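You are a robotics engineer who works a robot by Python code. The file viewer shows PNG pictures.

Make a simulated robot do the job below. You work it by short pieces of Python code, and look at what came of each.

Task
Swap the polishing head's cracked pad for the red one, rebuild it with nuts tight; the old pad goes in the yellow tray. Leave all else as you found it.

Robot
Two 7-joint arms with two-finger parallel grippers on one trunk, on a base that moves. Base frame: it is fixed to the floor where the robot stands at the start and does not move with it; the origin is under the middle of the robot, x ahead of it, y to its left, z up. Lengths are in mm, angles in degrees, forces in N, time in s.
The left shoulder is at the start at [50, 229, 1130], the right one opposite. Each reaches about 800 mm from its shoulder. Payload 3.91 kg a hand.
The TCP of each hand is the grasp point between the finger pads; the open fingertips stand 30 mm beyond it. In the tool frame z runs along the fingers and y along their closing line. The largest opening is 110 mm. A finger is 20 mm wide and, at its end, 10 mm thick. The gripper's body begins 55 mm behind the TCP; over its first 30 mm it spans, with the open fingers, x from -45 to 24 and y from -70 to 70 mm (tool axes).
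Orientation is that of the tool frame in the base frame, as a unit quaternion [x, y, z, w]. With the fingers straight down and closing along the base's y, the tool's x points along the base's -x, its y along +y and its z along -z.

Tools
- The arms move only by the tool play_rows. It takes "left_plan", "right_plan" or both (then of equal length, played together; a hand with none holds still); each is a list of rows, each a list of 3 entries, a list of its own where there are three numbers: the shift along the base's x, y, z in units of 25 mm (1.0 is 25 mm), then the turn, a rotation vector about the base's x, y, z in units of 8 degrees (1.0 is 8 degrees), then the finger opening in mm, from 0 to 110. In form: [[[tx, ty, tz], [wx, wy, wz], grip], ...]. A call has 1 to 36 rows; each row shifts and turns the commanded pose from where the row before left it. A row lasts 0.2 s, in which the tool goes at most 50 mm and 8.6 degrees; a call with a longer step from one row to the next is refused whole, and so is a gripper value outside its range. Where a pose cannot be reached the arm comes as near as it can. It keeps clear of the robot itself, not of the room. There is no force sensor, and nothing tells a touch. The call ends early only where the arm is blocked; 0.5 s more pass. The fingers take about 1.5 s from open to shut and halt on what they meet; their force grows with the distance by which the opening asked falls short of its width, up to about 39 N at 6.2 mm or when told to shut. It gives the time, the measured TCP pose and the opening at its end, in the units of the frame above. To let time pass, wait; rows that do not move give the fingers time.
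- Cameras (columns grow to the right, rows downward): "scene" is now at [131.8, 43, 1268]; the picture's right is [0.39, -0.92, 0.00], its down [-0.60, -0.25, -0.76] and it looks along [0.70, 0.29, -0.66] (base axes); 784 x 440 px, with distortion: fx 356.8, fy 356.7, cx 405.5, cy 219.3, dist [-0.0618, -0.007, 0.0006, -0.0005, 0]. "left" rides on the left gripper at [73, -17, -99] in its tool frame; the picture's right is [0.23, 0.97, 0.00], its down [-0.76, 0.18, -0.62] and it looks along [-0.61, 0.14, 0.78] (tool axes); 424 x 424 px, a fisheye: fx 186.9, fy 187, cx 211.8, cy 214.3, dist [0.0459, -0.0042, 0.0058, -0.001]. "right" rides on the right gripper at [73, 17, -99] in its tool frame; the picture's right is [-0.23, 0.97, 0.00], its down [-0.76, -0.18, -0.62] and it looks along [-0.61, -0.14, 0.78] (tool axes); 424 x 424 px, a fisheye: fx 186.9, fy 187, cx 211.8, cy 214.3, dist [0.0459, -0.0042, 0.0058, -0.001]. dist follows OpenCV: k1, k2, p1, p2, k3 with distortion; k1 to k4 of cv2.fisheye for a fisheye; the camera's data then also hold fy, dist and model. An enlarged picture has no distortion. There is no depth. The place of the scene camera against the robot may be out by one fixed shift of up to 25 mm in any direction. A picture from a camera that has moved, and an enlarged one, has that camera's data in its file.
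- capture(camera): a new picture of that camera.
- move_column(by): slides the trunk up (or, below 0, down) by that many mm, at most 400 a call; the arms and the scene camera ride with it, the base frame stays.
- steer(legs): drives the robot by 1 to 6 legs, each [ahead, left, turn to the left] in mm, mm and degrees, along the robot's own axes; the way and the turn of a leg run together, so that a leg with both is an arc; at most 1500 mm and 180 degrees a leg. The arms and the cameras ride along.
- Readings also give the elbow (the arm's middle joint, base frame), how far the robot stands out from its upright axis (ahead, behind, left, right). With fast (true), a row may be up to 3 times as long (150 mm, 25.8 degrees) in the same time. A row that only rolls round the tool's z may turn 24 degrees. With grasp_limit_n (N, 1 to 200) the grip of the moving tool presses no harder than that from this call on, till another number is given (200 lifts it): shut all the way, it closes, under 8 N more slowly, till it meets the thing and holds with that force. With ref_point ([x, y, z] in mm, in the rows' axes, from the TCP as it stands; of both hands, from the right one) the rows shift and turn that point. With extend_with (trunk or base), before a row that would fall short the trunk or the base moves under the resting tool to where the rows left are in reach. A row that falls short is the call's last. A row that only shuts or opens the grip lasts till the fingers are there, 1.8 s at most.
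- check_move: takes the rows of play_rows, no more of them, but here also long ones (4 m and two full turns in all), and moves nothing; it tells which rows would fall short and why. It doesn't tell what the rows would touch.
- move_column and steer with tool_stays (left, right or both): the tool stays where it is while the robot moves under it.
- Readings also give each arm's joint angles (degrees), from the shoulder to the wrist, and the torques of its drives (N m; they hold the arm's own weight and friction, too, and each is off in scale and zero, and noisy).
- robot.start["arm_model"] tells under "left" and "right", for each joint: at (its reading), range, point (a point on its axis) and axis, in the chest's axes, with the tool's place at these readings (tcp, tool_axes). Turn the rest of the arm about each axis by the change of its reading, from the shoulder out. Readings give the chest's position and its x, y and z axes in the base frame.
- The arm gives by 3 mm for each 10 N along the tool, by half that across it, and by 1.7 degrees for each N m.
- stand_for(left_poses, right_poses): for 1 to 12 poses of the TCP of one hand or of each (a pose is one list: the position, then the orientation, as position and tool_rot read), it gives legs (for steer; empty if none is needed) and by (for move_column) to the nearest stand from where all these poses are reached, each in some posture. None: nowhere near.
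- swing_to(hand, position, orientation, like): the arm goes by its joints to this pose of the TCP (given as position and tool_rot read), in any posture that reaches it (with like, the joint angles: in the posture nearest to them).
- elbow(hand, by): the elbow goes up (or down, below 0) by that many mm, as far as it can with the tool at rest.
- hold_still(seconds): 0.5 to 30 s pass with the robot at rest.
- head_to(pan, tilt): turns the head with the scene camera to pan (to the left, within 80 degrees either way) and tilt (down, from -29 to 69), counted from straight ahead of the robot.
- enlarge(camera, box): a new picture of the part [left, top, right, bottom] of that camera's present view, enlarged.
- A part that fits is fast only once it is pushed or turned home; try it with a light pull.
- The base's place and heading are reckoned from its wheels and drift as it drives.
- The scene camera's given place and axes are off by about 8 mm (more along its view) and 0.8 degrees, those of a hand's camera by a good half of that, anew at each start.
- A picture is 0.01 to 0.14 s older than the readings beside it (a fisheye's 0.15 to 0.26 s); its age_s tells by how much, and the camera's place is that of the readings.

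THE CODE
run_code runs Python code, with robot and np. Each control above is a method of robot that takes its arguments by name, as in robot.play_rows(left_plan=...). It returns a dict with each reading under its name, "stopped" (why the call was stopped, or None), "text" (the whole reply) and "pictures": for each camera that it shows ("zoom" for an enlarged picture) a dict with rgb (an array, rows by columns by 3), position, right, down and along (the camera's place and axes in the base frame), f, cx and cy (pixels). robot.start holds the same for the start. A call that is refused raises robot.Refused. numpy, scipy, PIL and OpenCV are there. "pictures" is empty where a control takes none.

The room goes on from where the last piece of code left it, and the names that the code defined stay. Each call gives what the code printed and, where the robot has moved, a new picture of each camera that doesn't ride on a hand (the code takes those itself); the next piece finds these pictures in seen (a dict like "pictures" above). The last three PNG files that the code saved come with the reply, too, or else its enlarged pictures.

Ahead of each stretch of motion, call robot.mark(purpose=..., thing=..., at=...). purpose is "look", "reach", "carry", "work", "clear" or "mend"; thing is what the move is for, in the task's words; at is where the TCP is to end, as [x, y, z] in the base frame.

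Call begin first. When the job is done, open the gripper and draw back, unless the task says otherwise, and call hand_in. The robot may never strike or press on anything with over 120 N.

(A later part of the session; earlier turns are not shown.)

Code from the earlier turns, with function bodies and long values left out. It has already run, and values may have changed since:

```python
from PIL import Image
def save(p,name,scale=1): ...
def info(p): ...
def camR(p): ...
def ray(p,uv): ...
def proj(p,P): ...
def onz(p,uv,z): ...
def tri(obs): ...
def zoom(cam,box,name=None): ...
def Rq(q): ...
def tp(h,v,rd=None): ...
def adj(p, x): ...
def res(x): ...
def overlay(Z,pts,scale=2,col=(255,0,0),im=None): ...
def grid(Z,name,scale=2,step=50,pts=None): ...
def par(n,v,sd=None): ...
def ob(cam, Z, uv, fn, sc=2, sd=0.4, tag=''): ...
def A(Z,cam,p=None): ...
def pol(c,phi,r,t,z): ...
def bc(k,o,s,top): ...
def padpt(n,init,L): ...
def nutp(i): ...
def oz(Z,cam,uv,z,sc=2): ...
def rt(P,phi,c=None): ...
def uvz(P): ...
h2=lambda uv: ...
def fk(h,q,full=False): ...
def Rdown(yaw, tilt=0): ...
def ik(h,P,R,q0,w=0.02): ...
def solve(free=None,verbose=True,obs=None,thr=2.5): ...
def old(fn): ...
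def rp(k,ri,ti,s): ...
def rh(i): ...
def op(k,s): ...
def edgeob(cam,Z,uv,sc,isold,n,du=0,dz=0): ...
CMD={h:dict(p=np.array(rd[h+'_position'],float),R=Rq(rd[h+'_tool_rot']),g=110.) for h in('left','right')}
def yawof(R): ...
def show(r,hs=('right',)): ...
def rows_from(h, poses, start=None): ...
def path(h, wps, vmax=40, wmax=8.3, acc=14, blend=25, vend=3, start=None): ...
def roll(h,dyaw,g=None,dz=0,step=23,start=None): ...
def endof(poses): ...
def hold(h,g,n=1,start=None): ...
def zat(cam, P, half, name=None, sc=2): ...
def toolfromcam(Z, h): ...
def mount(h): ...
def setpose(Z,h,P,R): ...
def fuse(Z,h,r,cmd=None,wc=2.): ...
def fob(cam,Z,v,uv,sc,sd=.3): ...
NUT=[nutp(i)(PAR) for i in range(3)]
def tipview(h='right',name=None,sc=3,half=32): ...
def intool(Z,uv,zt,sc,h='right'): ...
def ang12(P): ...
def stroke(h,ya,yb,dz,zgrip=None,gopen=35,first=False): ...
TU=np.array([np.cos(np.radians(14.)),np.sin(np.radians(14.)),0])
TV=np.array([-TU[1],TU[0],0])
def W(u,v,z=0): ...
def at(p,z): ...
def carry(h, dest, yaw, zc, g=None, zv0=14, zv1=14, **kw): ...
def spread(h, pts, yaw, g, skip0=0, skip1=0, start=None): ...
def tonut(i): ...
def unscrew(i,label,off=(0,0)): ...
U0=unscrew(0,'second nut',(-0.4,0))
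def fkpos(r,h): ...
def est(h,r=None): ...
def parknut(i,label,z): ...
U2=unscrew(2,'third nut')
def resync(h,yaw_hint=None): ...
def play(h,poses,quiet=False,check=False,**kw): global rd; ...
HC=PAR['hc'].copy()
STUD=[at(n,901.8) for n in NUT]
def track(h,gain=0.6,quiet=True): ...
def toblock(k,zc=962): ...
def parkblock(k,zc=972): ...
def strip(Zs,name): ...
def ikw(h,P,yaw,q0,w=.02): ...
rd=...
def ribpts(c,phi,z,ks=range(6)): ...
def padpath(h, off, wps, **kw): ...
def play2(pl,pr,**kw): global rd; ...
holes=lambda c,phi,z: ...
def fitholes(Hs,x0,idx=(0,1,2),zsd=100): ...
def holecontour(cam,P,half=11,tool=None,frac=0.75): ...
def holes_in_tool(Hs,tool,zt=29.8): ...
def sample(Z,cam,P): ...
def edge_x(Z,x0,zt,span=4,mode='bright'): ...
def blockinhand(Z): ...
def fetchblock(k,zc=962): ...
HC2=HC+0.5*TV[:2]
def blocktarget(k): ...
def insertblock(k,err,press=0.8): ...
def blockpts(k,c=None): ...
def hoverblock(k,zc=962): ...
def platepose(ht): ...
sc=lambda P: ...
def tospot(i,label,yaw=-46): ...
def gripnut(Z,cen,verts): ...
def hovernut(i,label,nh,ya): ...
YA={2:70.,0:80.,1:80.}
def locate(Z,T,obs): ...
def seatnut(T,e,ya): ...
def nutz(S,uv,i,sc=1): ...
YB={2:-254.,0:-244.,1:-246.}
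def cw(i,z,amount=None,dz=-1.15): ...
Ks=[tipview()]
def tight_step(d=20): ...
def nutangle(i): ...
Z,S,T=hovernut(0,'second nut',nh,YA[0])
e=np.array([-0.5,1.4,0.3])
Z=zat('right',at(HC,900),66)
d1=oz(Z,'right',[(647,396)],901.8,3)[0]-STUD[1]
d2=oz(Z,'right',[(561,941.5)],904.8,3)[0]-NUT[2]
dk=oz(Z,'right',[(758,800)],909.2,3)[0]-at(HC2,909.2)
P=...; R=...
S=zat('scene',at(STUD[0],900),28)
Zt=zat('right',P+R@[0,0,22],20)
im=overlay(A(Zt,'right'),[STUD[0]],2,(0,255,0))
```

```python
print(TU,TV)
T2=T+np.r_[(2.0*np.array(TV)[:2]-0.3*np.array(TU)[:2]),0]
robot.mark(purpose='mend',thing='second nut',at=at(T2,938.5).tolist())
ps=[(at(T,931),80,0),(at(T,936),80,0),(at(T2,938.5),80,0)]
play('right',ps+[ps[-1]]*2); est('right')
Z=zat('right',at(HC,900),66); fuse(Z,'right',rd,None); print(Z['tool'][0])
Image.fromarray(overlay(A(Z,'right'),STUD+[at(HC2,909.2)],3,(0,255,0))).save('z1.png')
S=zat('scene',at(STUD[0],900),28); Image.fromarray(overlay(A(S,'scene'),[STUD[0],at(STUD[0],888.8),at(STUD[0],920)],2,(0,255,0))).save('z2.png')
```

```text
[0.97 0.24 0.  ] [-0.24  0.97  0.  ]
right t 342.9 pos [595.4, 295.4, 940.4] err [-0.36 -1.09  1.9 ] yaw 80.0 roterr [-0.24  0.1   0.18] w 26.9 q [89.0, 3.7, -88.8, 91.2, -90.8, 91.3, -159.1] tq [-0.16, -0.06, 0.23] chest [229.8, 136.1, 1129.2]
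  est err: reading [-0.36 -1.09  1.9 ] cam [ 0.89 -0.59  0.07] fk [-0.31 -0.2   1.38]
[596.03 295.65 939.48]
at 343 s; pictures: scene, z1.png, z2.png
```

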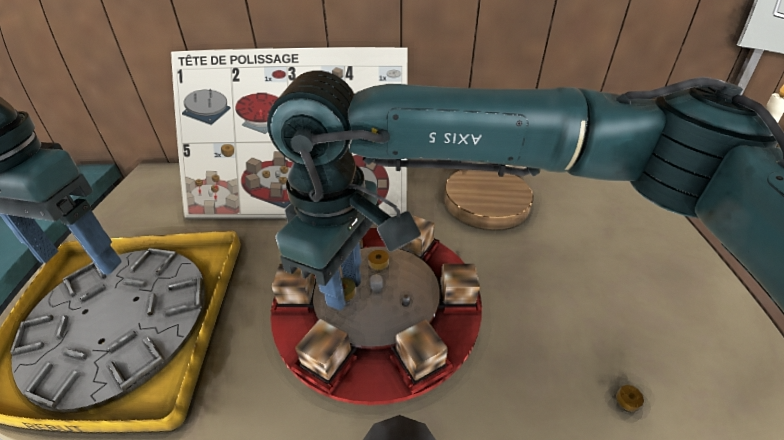

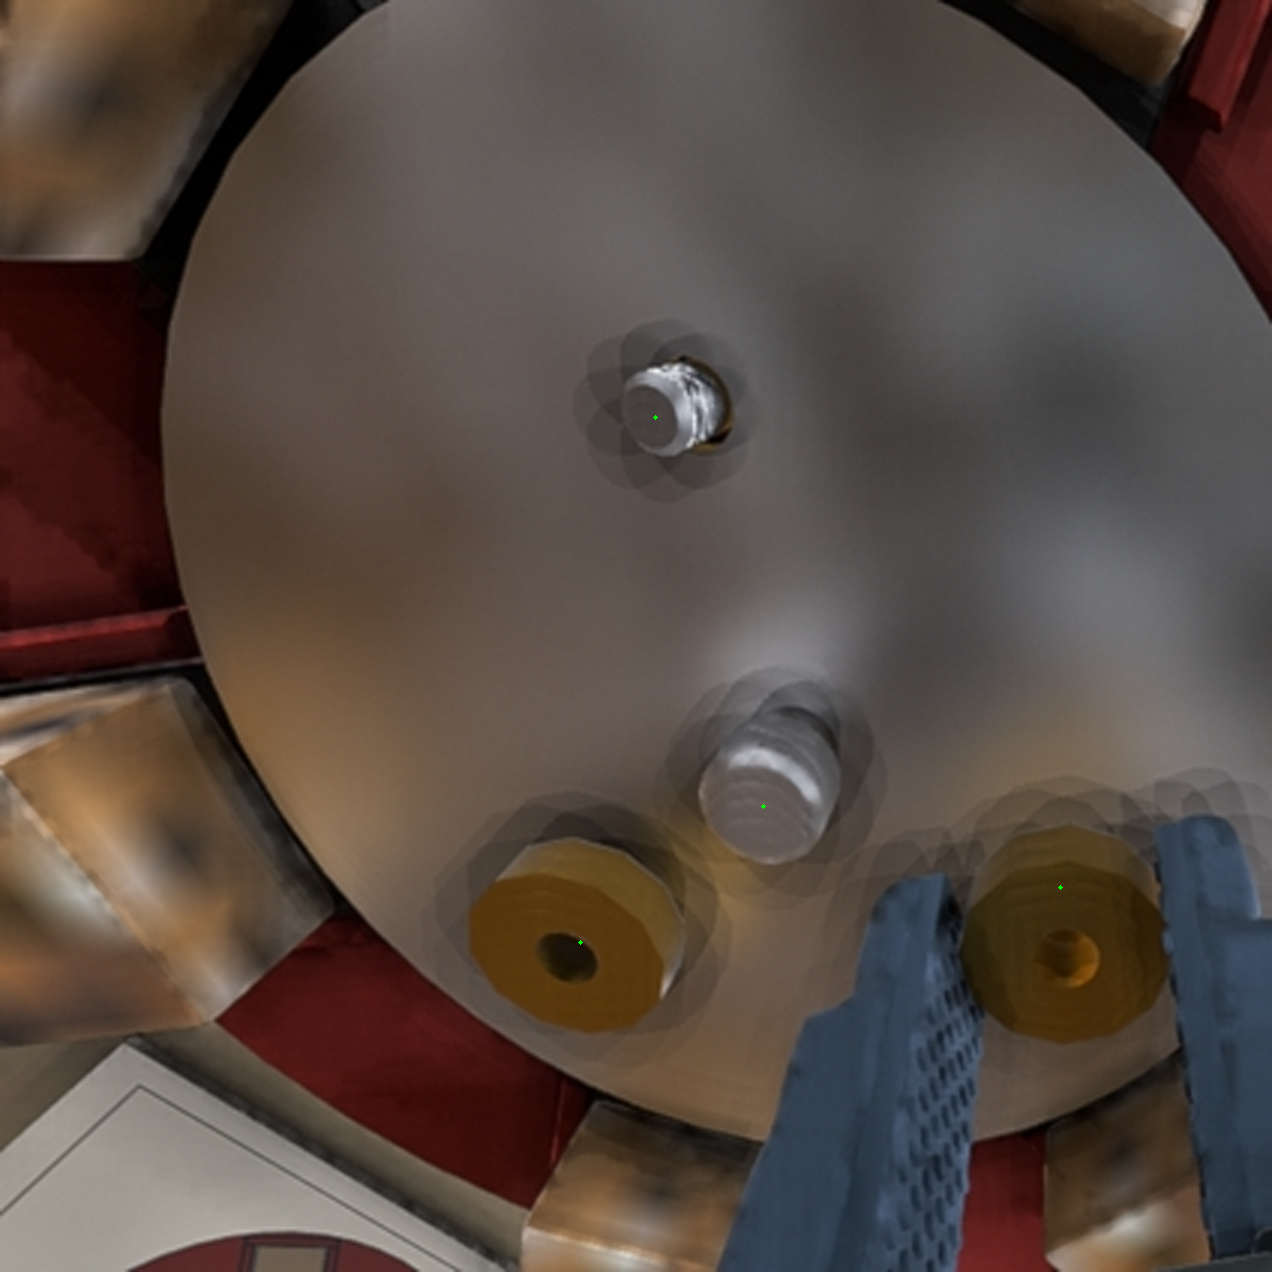

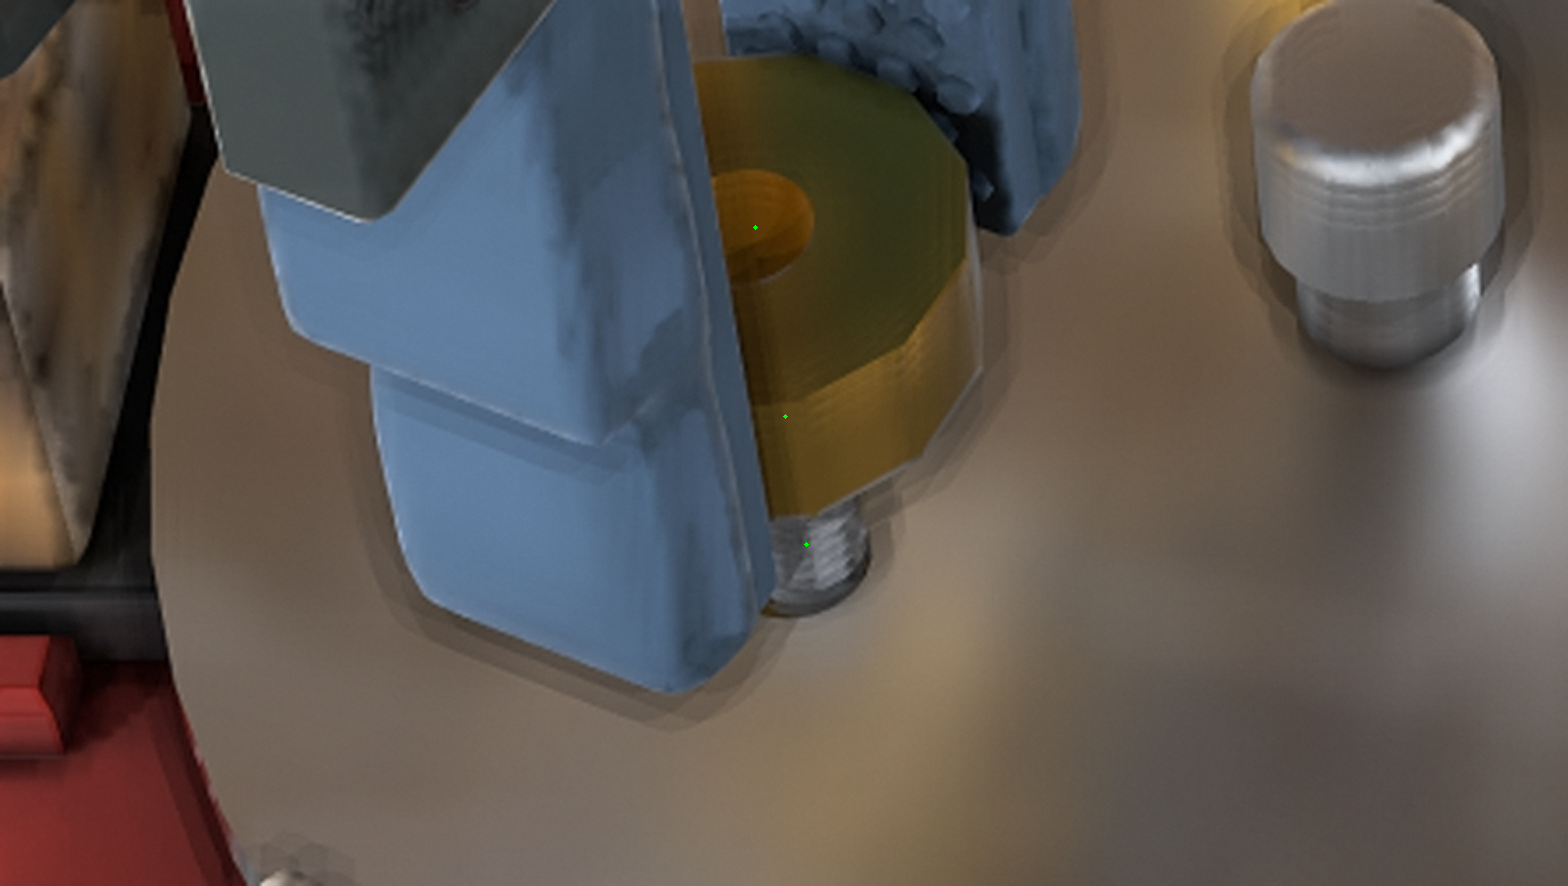

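```python
d1=oz(Z,'right',[(651,416)],901.8,3)[0]-STUD[1]
d2=oz(Z,'right',[(567,957)],904.8,3)[0]-NUT[2]
dk=oz(Z,'right',[(763,814)],909.2,3)[0]-at(HC2,909.2)
print(d1,d2,dk)
for zt in (19.4,18.5):
    n=intool(Z,[(1066,958)],zt,3)[0]; P,R=Z['tool']; print(zt,n,P+R@n,P+R@n-STUD[0])
for z in (920,921): print(oz(S,'scene',[(747,225)],z,2)[0]-at(STUD[0],z))
```

```text
[ 0.4  -0.22  0.  ] [1.25 0.24 0.02] [0.6  0.95 0.  ]
19.4 [-1.17 -0.23 19.4 ] [596.38 296.7  920.08] [-0.61  0.86 18.28]
18.5 [-0.62 -0.09 18.5 ] [596.15 296.18 920.98] [-0.83  0.34 19.18]
[0.06 0.52 0.  ]
[-0.68  0.12  0.  ]
at 343 s; pictures: none, as the robot has not moved
```

```python
T3=T2+[0.8,-0.4,0]
CMD['right']['p']=CMD['right']['p']+[0,0,0.7]
robot.mark(purpose='carry',thing='second nut',at=at(T3,927).tolist())
ps=[(at(T3,z),80,0) for z in (938.3,937,935.5,934,932,930)]
play('right',ps)
if rd['right_position'][2]<933.5:
    ps=[(at(T3,z),80,0) for z in (927.5,926.0)]
    play('right',ps+[ps[-1]]); est('right')
Zs=tipview(name='z1.png',sc=2)
S=zat('scene',at(STUD[0],900),28); Image.fromarray(overlay(A(S,'scene'),[STUD[0],at(STUD[0],888.8),at(STUD[0],908.5)],2,(0,255,0))).save('z2.png')
```

```text
right t 344.6 pos [597.4, 295.2, 927.8] err [ 0.84 -0.89 -2.2 ] yaw 80.0 roterr [-0.24  0.1   0.18] w 26.9 q [88.1, 3.9, -89.6, 91.1, -91.7, 90.4, -159.3] tq [-0.21, -0.18, 0.24] chest [229.8, 136.1, 1129.3]
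right t 345.2 pos [597.2, 295.7, 925.6] err [ 0.64 -0.39 -0.4 ] yaw 80.0 roterr [-0.15  0.18  0.18] w 26.9 q [87.8, 3.9, -89.9, 91.1, -92.0, 90.1, -159.3] tq [-0.07, 0.04, 0.19] chest [229.8, 136.2, 1129.3]
  est err: reading [ 0.64 -0.39 -0.4 ] cam [ 0.44 -0.94 -0.75] fk [ 0.33 -0.41  0.62]
at 345 s; pictures: scene, z1.png, z2.png
```

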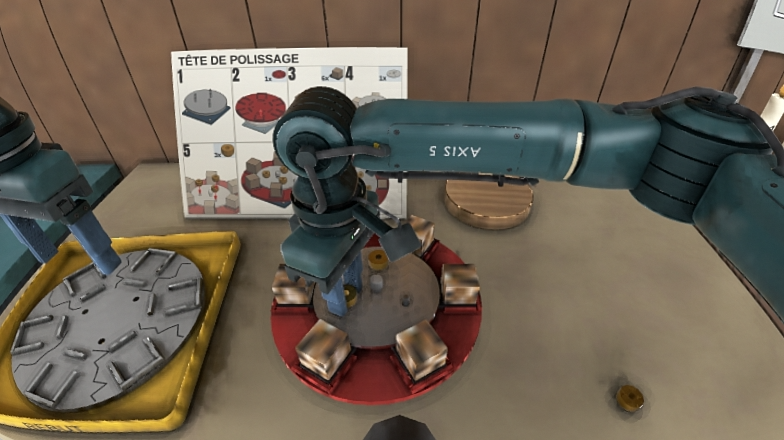

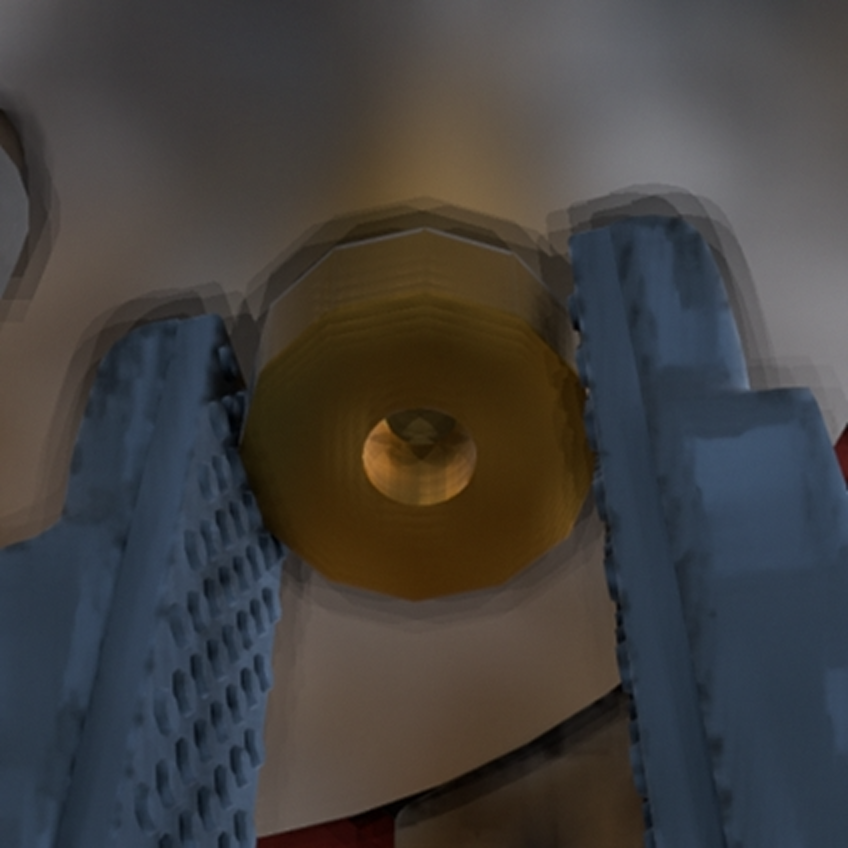

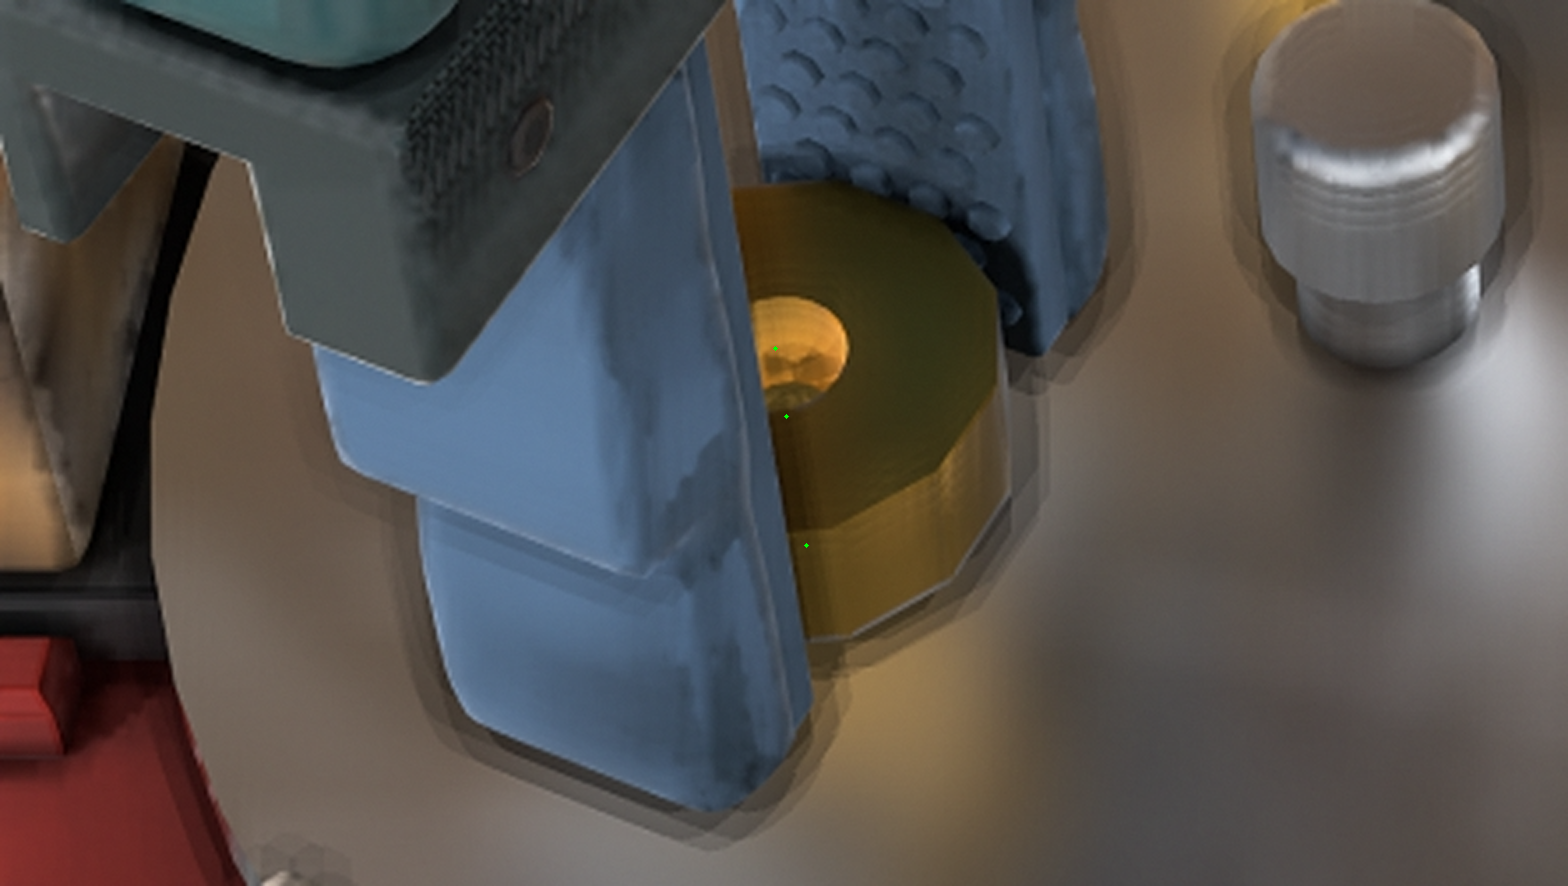

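```python
robot.mark(purpose='work',thing='second nut',at=at(T3,924).tolist())
ps=roll('right',-20,step=10,dz=-0.2); ps+=roll('right',YB[0]-YA[0]+20,dz=-1.0,start=endof(ps))
play('right',ps+hold('right',0,2,endof(ps))); est('right')
Zs=tipview(name='z1.png',sc=2); print(CMD['right']['p'],CMD['right']['yaw'])
S=zat('scene',at(STUD[0],900),28); Image.fromarray(overlay(A(S,'scene'),[STUD[0],at(STUD[0],904.8),at(STUD[0],908.5)],2,(0,255,0))).save('z2.png')
```

```text
right t 348.9 pos [596.2, 295.6, 926.0] err [-0.36 -0.49  1.2 ] yaw -244.0 roterr [-0.19  0.12 -0.01] w 26.9 q [82.3, 3.6, -84.2, 91.1, -97.6, 95.6, 164.6] tq [-0.12, -0.04, 0.27] chest [229.6, 136.1, 1129.3]
  est err: reading [-0.36 -0.49  1.2 ] cam [ 0.7  -0.9  -0.97] fk [ 0.58 -0.56  0.64]
[596.56 296.09 924.8 ] -244.0
at 349 s; pictures: scene, z1.png, z2.png
```

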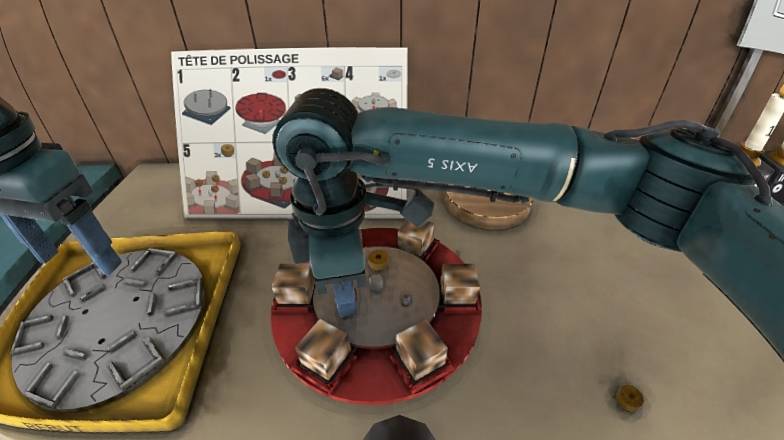

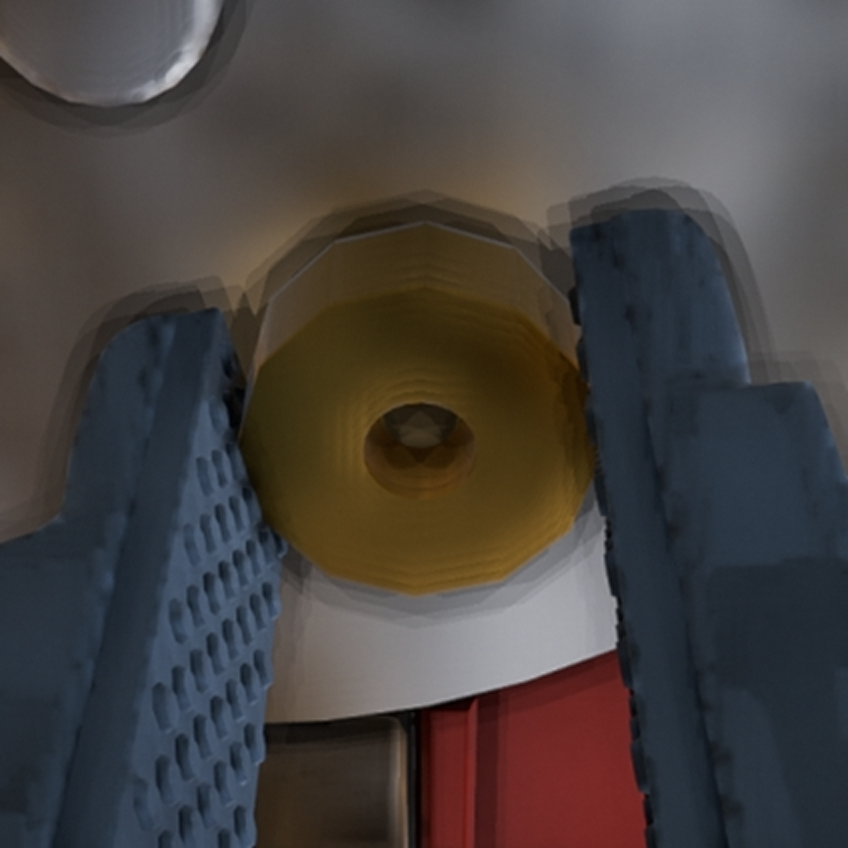

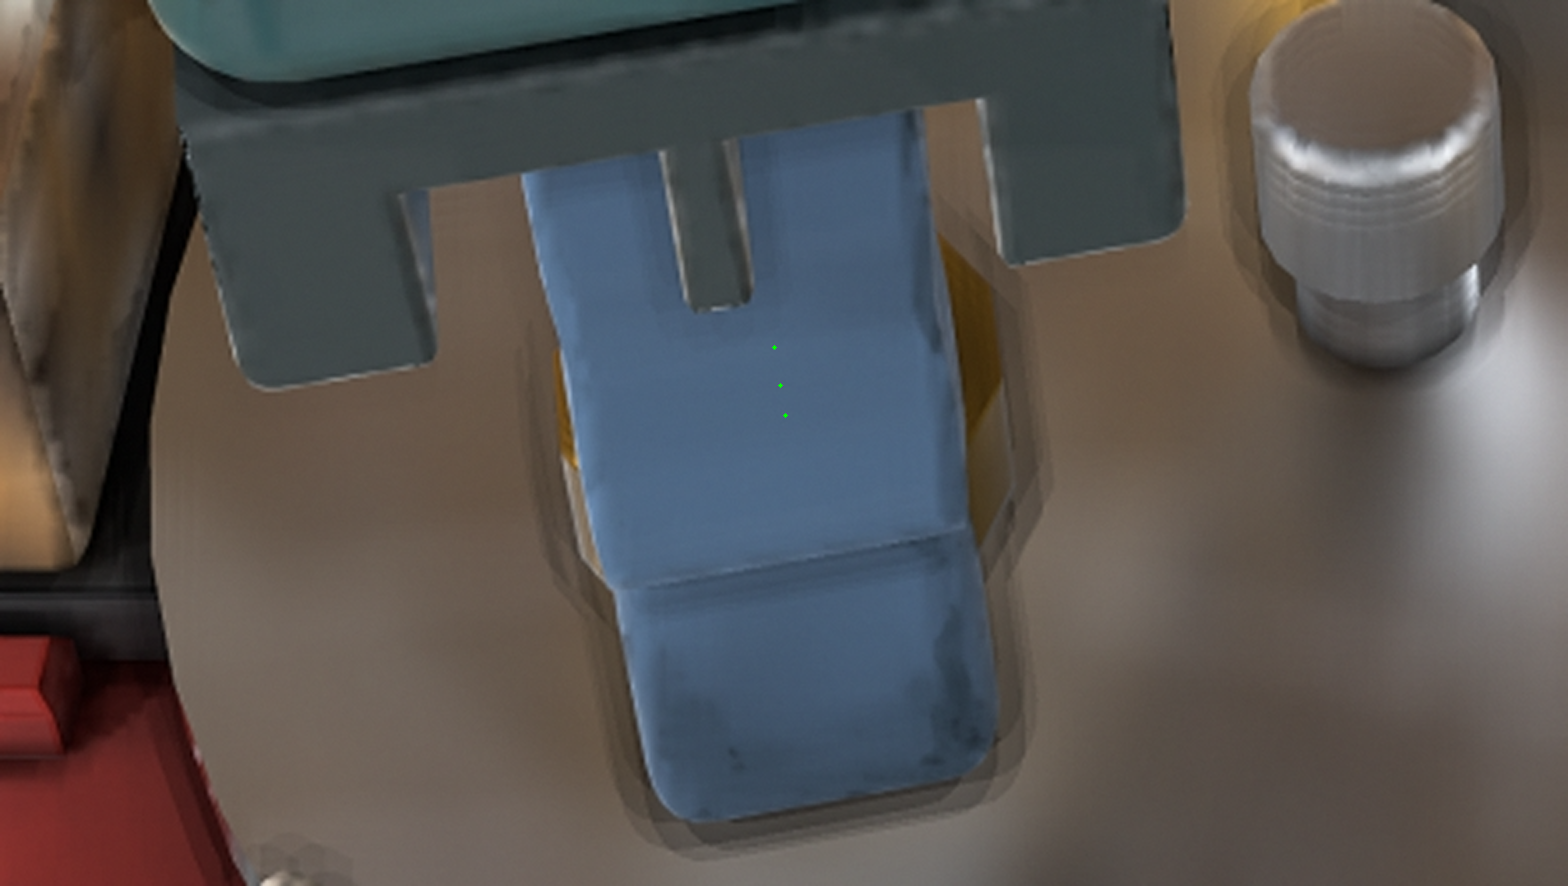

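```python
Za=cw(0,925.6); Zb=cw(0,924.5)
Z=nutangle(0); grid(Z,'z1.png',2)
```

```text
right t 356.7 pos [596.9, 296.5, 923.2] err [ 0.34  0.41 -1.25] yaw -244.0 roterr [-0.1   0.06  0.24] w 26.5 q [82.7, 3.6, -84.6, 91.1, -97.0, 95.1, 164.3] tq [-0.23, -0.09, 0.2] chest [229.7, 135.5, 1128.8]
right t 364.5 pos [596.0, 295.9, 922.1] err [-0.56 -0.19 -1.25] yaw -244.0 roterr [-0.22 -0.13  0.3 ] w 26.5 q [80.8, 3.5, -84.1, 91.0, -99.2, 95.8, 164.0] tq [-0.17, -0.04, 0.28] chest [229.5, 135.4, 1134.8]
  nut angle in tool 11.0 world 15.3 fit 0.044 vs worst 0.698 torque 0.28
at 365 s; pictures: scene, z1.png
```

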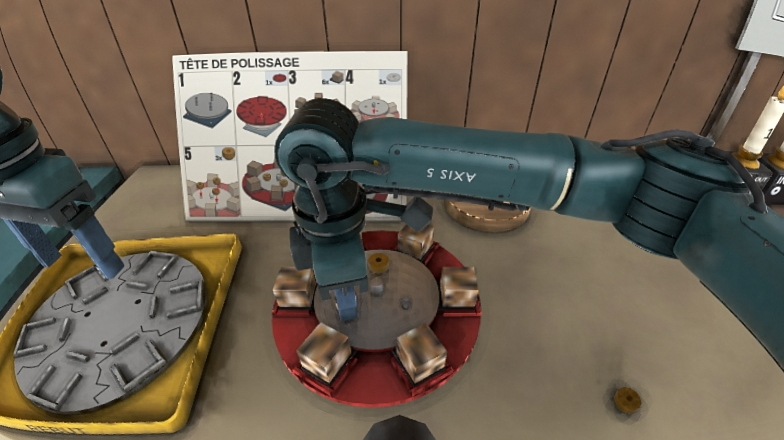

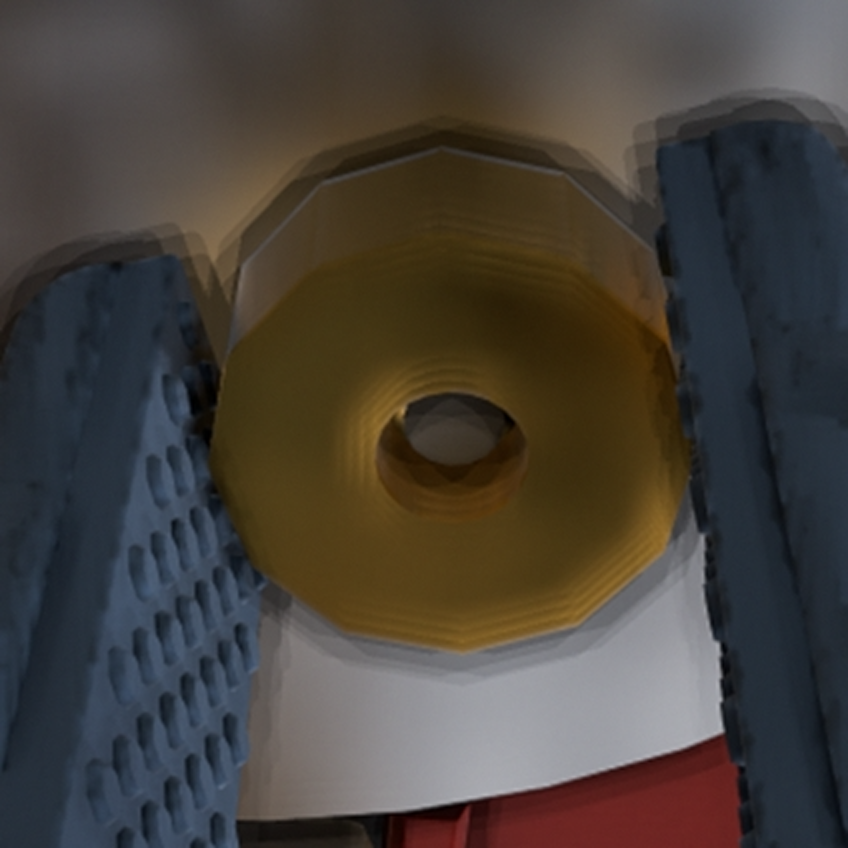

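```python
play('right',stroke('right',-30.,-135.,-0.35,zgrip=923.8))
Z=nutangle(0); grid(Z,'z1.png',2)
```

```text
right t 369.4 pos [596.0, 296.1, 921.8] err [-0.56  0.01 -1.65] yaw -135.0 roterr [-0.06 -0.15  0.65] w 26.4 q [84.9, 4.0, -88.5, 91.4, -95.3, 91.1, 55.2] tq [-0.17, -0.1, 0.58] chest [229.6, 135.3, 1134.8]
  nut angle in tool 25.0 world 20.7 fit 0.067 vs worst 0.680 torque 0.58
at 369 s; pictures: scene, z1.png
```

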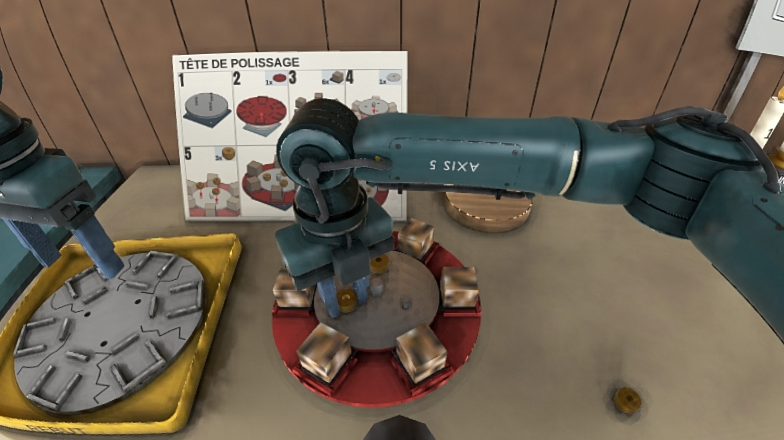

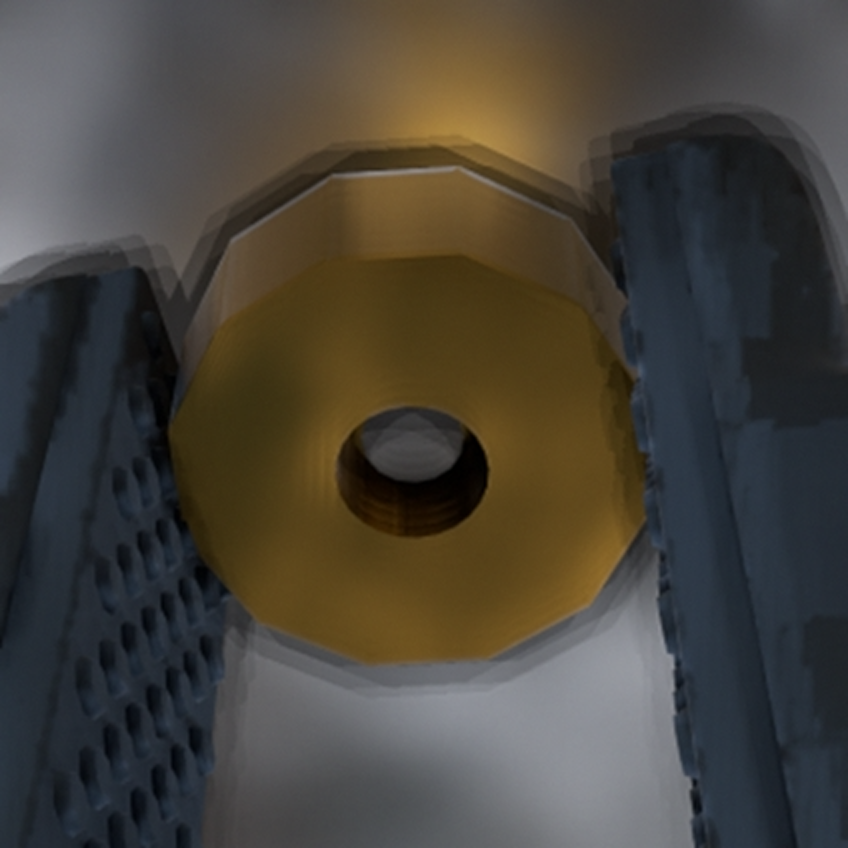

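```python
tight_step(30); Z=nutangle(0); grid(Z,'z1.png',2)
```

```text
right t 370.4 pos [597.1, 295.8, 920.9] err [ 0.54 -0.29 -2.5 ] yaw -165.0 roterr [-0.3  -0.39  0.4 ] w 25.1 q [84.2, 3.7, -87.9, 91.2, -96.0, 92.1, 85.6] tq [0.02, -0.19, 0.27] chest [229.5, 135.4, 1134.8]
  nut angle in tool 24.0 world 21.3 fit 0.077 vs worst 0.711 torque 0.27
at 370 s; pictures: scene, z1.png
```

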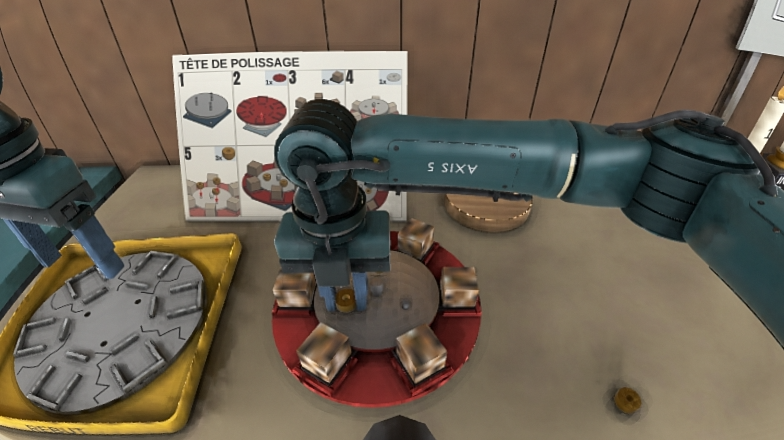

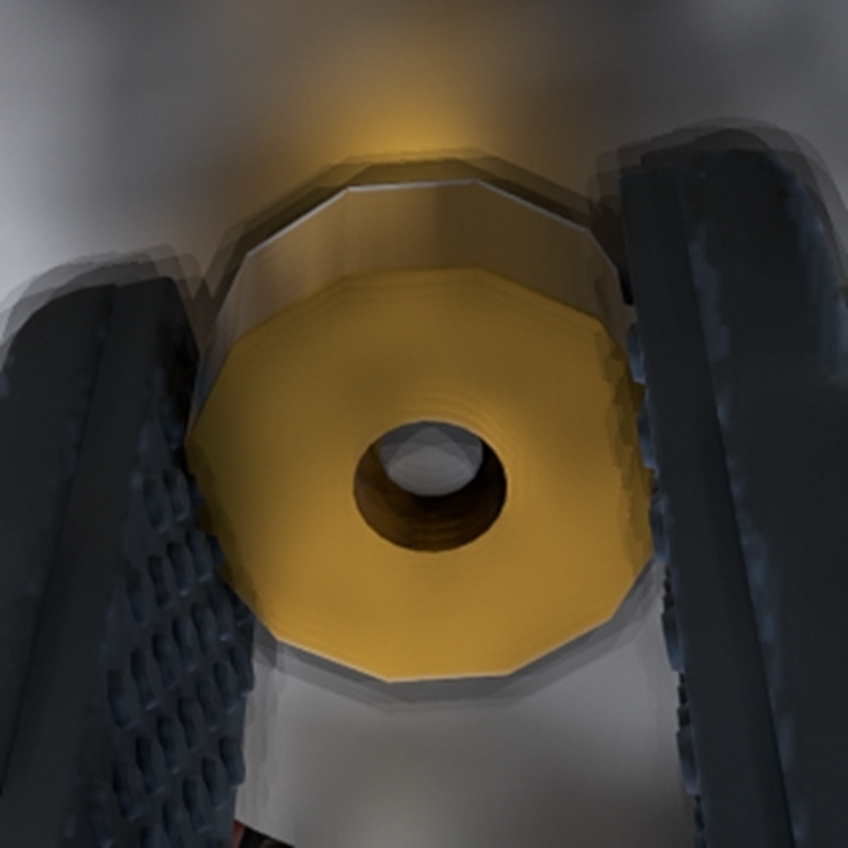

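```python
tight_step(15); Z=nutangle(0); grid(Z,'z1.png',2)
```

```text
right t 371.3 pos [597.1, 295.8, 920.8] err [ 0.54 -0.29 -2.55] yaw -180.0 roterr [-0.11 -0.23  0.57] w 26.6 q [83.2, 3.7, -86.6, 91.3, -97.0, 93.3, 100.2] tq [-0.2, -0.07, 0.54] chest [229.2, 135.6, 1133.0]
  nut angle in tool 10.0 world 20.6 fit 0.136 vs worst 0.697 torque 0.54
at 371 s; pictures: scene, z1.png
```

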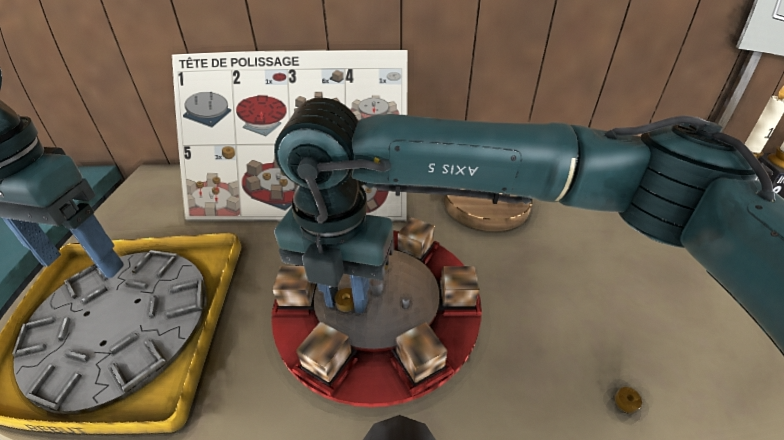

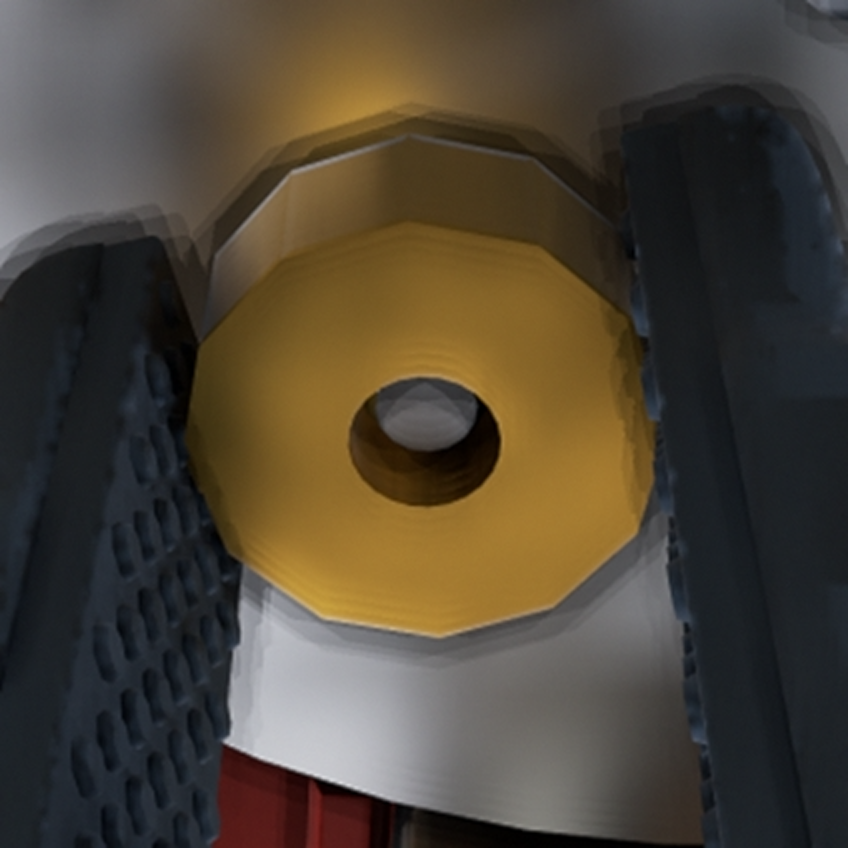

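```python
S=zat('scene',at(STUD[0],900),28)
pts=[at(STUD[0],904.8),at(STUD[0],888.8)]+[at(STUD[0],z)+14*np.array([np.cos(a),np.sin(a),0]) for z in (904.8,888.8) for a in np.radians(20.8+30*np.arange(12))]
Image.fromarray(overlay(A(S,'scene'),pts,2,(0,255,0))).save('z2.png')
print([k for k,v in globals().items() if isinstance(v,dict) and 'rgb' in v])
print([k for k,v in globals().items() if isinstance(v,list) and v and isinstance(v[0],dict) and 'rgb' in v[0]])
import os; print(sorted(os.listdir('.')))
```

```text
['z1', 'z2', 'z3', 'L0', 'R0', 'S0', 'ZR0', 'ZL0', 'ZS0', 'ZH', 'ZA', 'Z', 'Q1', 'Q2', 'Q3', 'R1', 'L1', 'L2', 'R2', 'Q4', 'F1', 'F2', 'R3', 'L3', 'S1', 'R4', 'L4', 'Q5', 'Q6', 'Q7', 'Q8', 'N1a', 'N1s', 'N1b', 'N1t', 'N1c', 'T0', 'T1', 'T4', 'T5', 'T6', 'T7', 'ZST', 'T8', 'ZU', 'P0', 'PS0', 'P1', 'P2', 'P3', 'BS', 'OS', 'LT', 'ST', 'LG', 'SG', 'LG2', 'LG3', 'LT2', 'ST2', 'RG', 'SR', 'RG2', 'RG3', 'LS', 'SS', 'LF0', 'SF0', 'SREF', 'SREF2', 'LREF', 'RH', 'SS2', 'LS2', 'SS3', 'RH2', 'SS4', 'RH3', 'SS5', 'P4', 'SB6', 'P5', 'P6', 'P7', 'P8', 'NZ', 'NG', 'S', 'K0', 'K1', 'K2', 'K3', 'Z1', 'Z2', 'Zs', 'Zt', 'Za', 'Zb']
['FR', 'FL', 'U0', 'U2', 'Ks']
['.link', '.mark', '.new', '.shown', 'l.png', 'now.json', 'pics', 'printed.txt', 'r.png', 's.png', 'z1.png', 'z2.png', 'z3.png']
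at 371 s; pictures: z2.png
```

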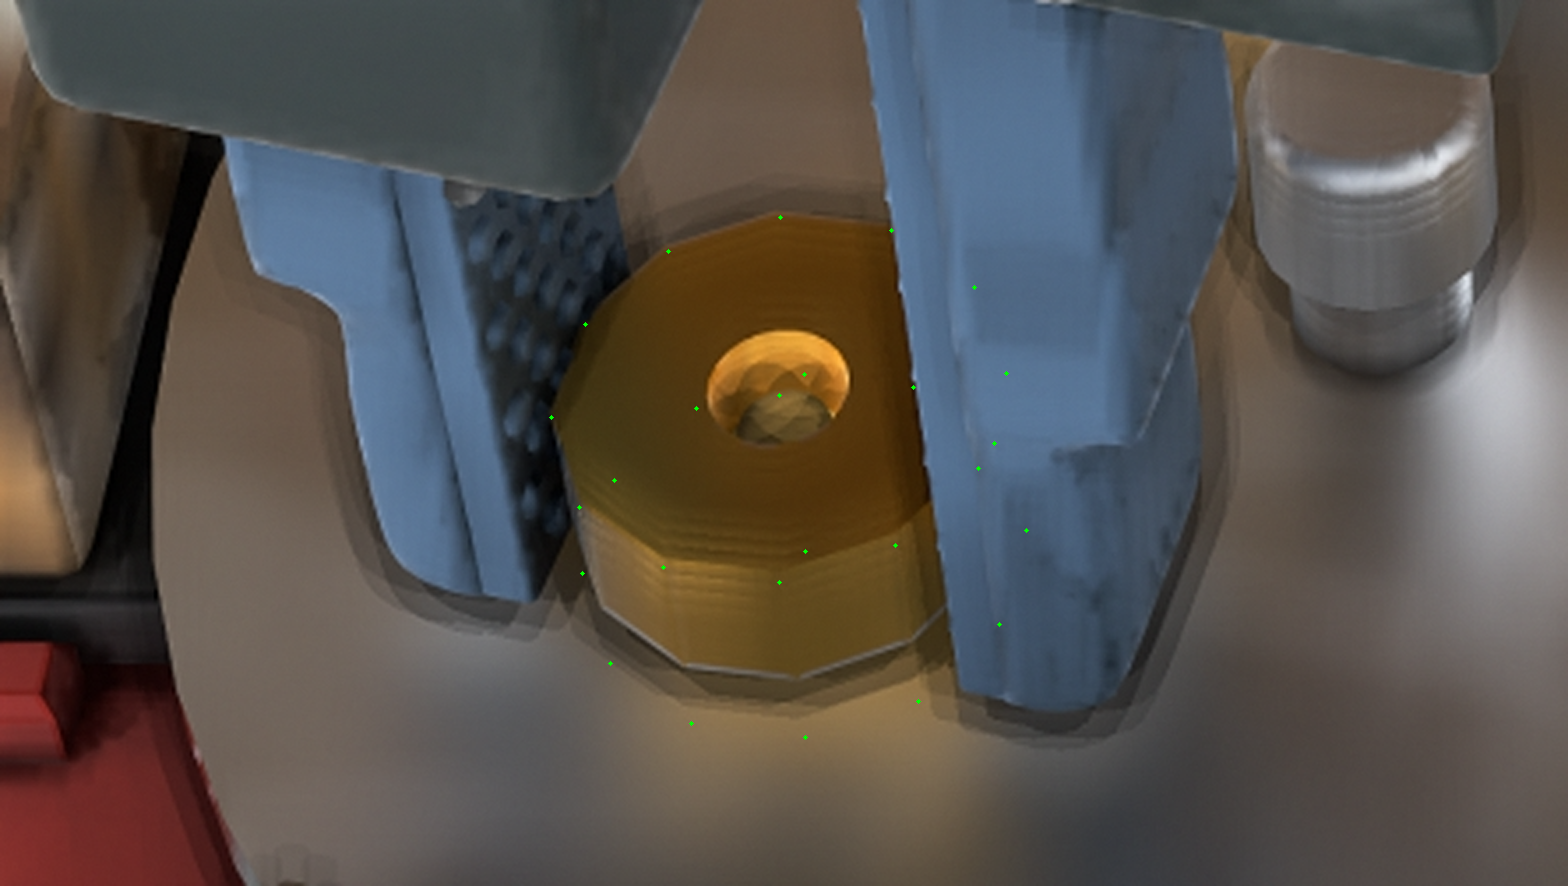

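```python
print(len(U0),len(U2),len(Ks),[u['rgb'].shape for u in U0])
for nm,L_ in (('U0',U0),('U2',U2),('Ks',Ks)):
    for u in L_: print(nm, u.get('tool',[None])[0], np.round(u['position'],1), u['f'])
for nm in ['N1a','N1s','N1b','N1t','N1c','T0','T1','T4','T5','T6','T7','T8','ZU','ZST','K0','K1','K2','K3','Z1','Z2']:
    u=globals()[nm]; print(nm,u['rgb'].shape,u.get('tool',[None])[0],np.round(u['position'],1),round(u['f']))
strip(U0,'z1.png'); strip(U2,'z2.png')
print(len(os.listdir('pics')), sorted(os.listdir('pics'))[:10])
```

```text
4 4 1 [(424, 424, 3), (424, 424, 3), (424, 424, 3), (424, 424, 3)]
U0 [596.58 295.46 924.73] [ 569.2  225.8 1023.8] 859.8
U0 [596.63 296.04 926.41] [ 569.7  225.5 1025. ] 862.2
U0 [596.42 295.08 928.32] [ 569.8  225.2 1027.4] 873.9
U0 [596.27 295.   932.17] [ 568.8  224.7 1030.8] 873.9
U2 [666.57 276.12 925.22] [ 639.1  206.6 1024.3] 862.2
U2 [666.92 275.8  926.23] [ 638.9  205.4 1024.6] 856.4
U2 [666.26 275.88 927.43] [ 637.8  206.  1026. ] 853.0
U2 [666.37 275.42 931.54] [ 638.   206.  1030.5] 868.0
Ks [666.4  275.13 922.72] [ 716.4  330.6 1021.9] 853.0
N1a (424, 424, 3) [614.07 225.04 954.92] [ 605.9  299.9 1053.7] 310
N1s (443, 784, 3) None [ 367.5  169.5 1270.4] 1874
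N1b (424, 424, 3) [614.54 225.46 954.64] [ 634.9  153.3 1053.6] 454
N1t (443, 784, 3) None [ 367.5  169.4 1269.8] 1874
N1c (424, 424, 3) None [ 634.4  151.3 1052.6] 462
T0 (424, 424, 3) [614.12 224.91 923.5 ] [ 636.6  153.7 1022.7] 853
T1 (424, 424, 3) [614.31 225.19 923.72] [ 689.1  228.9 1022.8] 852
T4 (424, 424, 3) [614.05 225.35 928.81] [ 586.9  155.3 1027.7] 844
T5 (424, 424, 3) [614.12 225.25 930.89] [ 586.9  155.5 1029.9] 863
T6 (424, 424, 3) [553.2   60.87 857.24] [498.6 111.7 956.5] 863
T7 (424, 424, 3) [567.8    1.54 855.75] [523.3  61.7 954.8] 854
T8 (424, 424, 3) [666.8  275.79 944.24] [ 683.   203.1 1043.6] 367
ZU (424, 424, 3) [596.03 294.71 932.69] [ 568.6  224.4 1031.3] 259
ZST (443, 784, 3) None [ 367.5  169.5 1271.4] 2741
K0 (424, 424, 3) [666.48 275.5  926.19] [ 625.8  213.1 1025.5] 853
K1 (424, 424, 3) [666.45 275.38 925.13] [ 669.9  200.9 1024.4] 853
K2 (424, 424, 3) [666.73 275.59 923.94] [ 670.1  201.3 1023.4] 853
K3 (424, 424, 3) [666.32 275.18 922.89] [ 669.8  200.8 1022.2] 853
Z1 (424, 424, 3) [666.4  275.13 922.72] [ 716.4  330.6 1021.9] 1160
Z2 (424, 424, 3) [666.46 275.26 922.5 ] [ 732.9  310.2 1021.4] 1146
1118 ['000_left.json', '000_left.png', '000_right.json', '000_right.png', '000_scene.json', '000_scene.png', '001_scene.json', '001_scene.png', '002_zoom.json', '002_zoom.png']
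at 371 s; pictures: z1.png, z2.png
```

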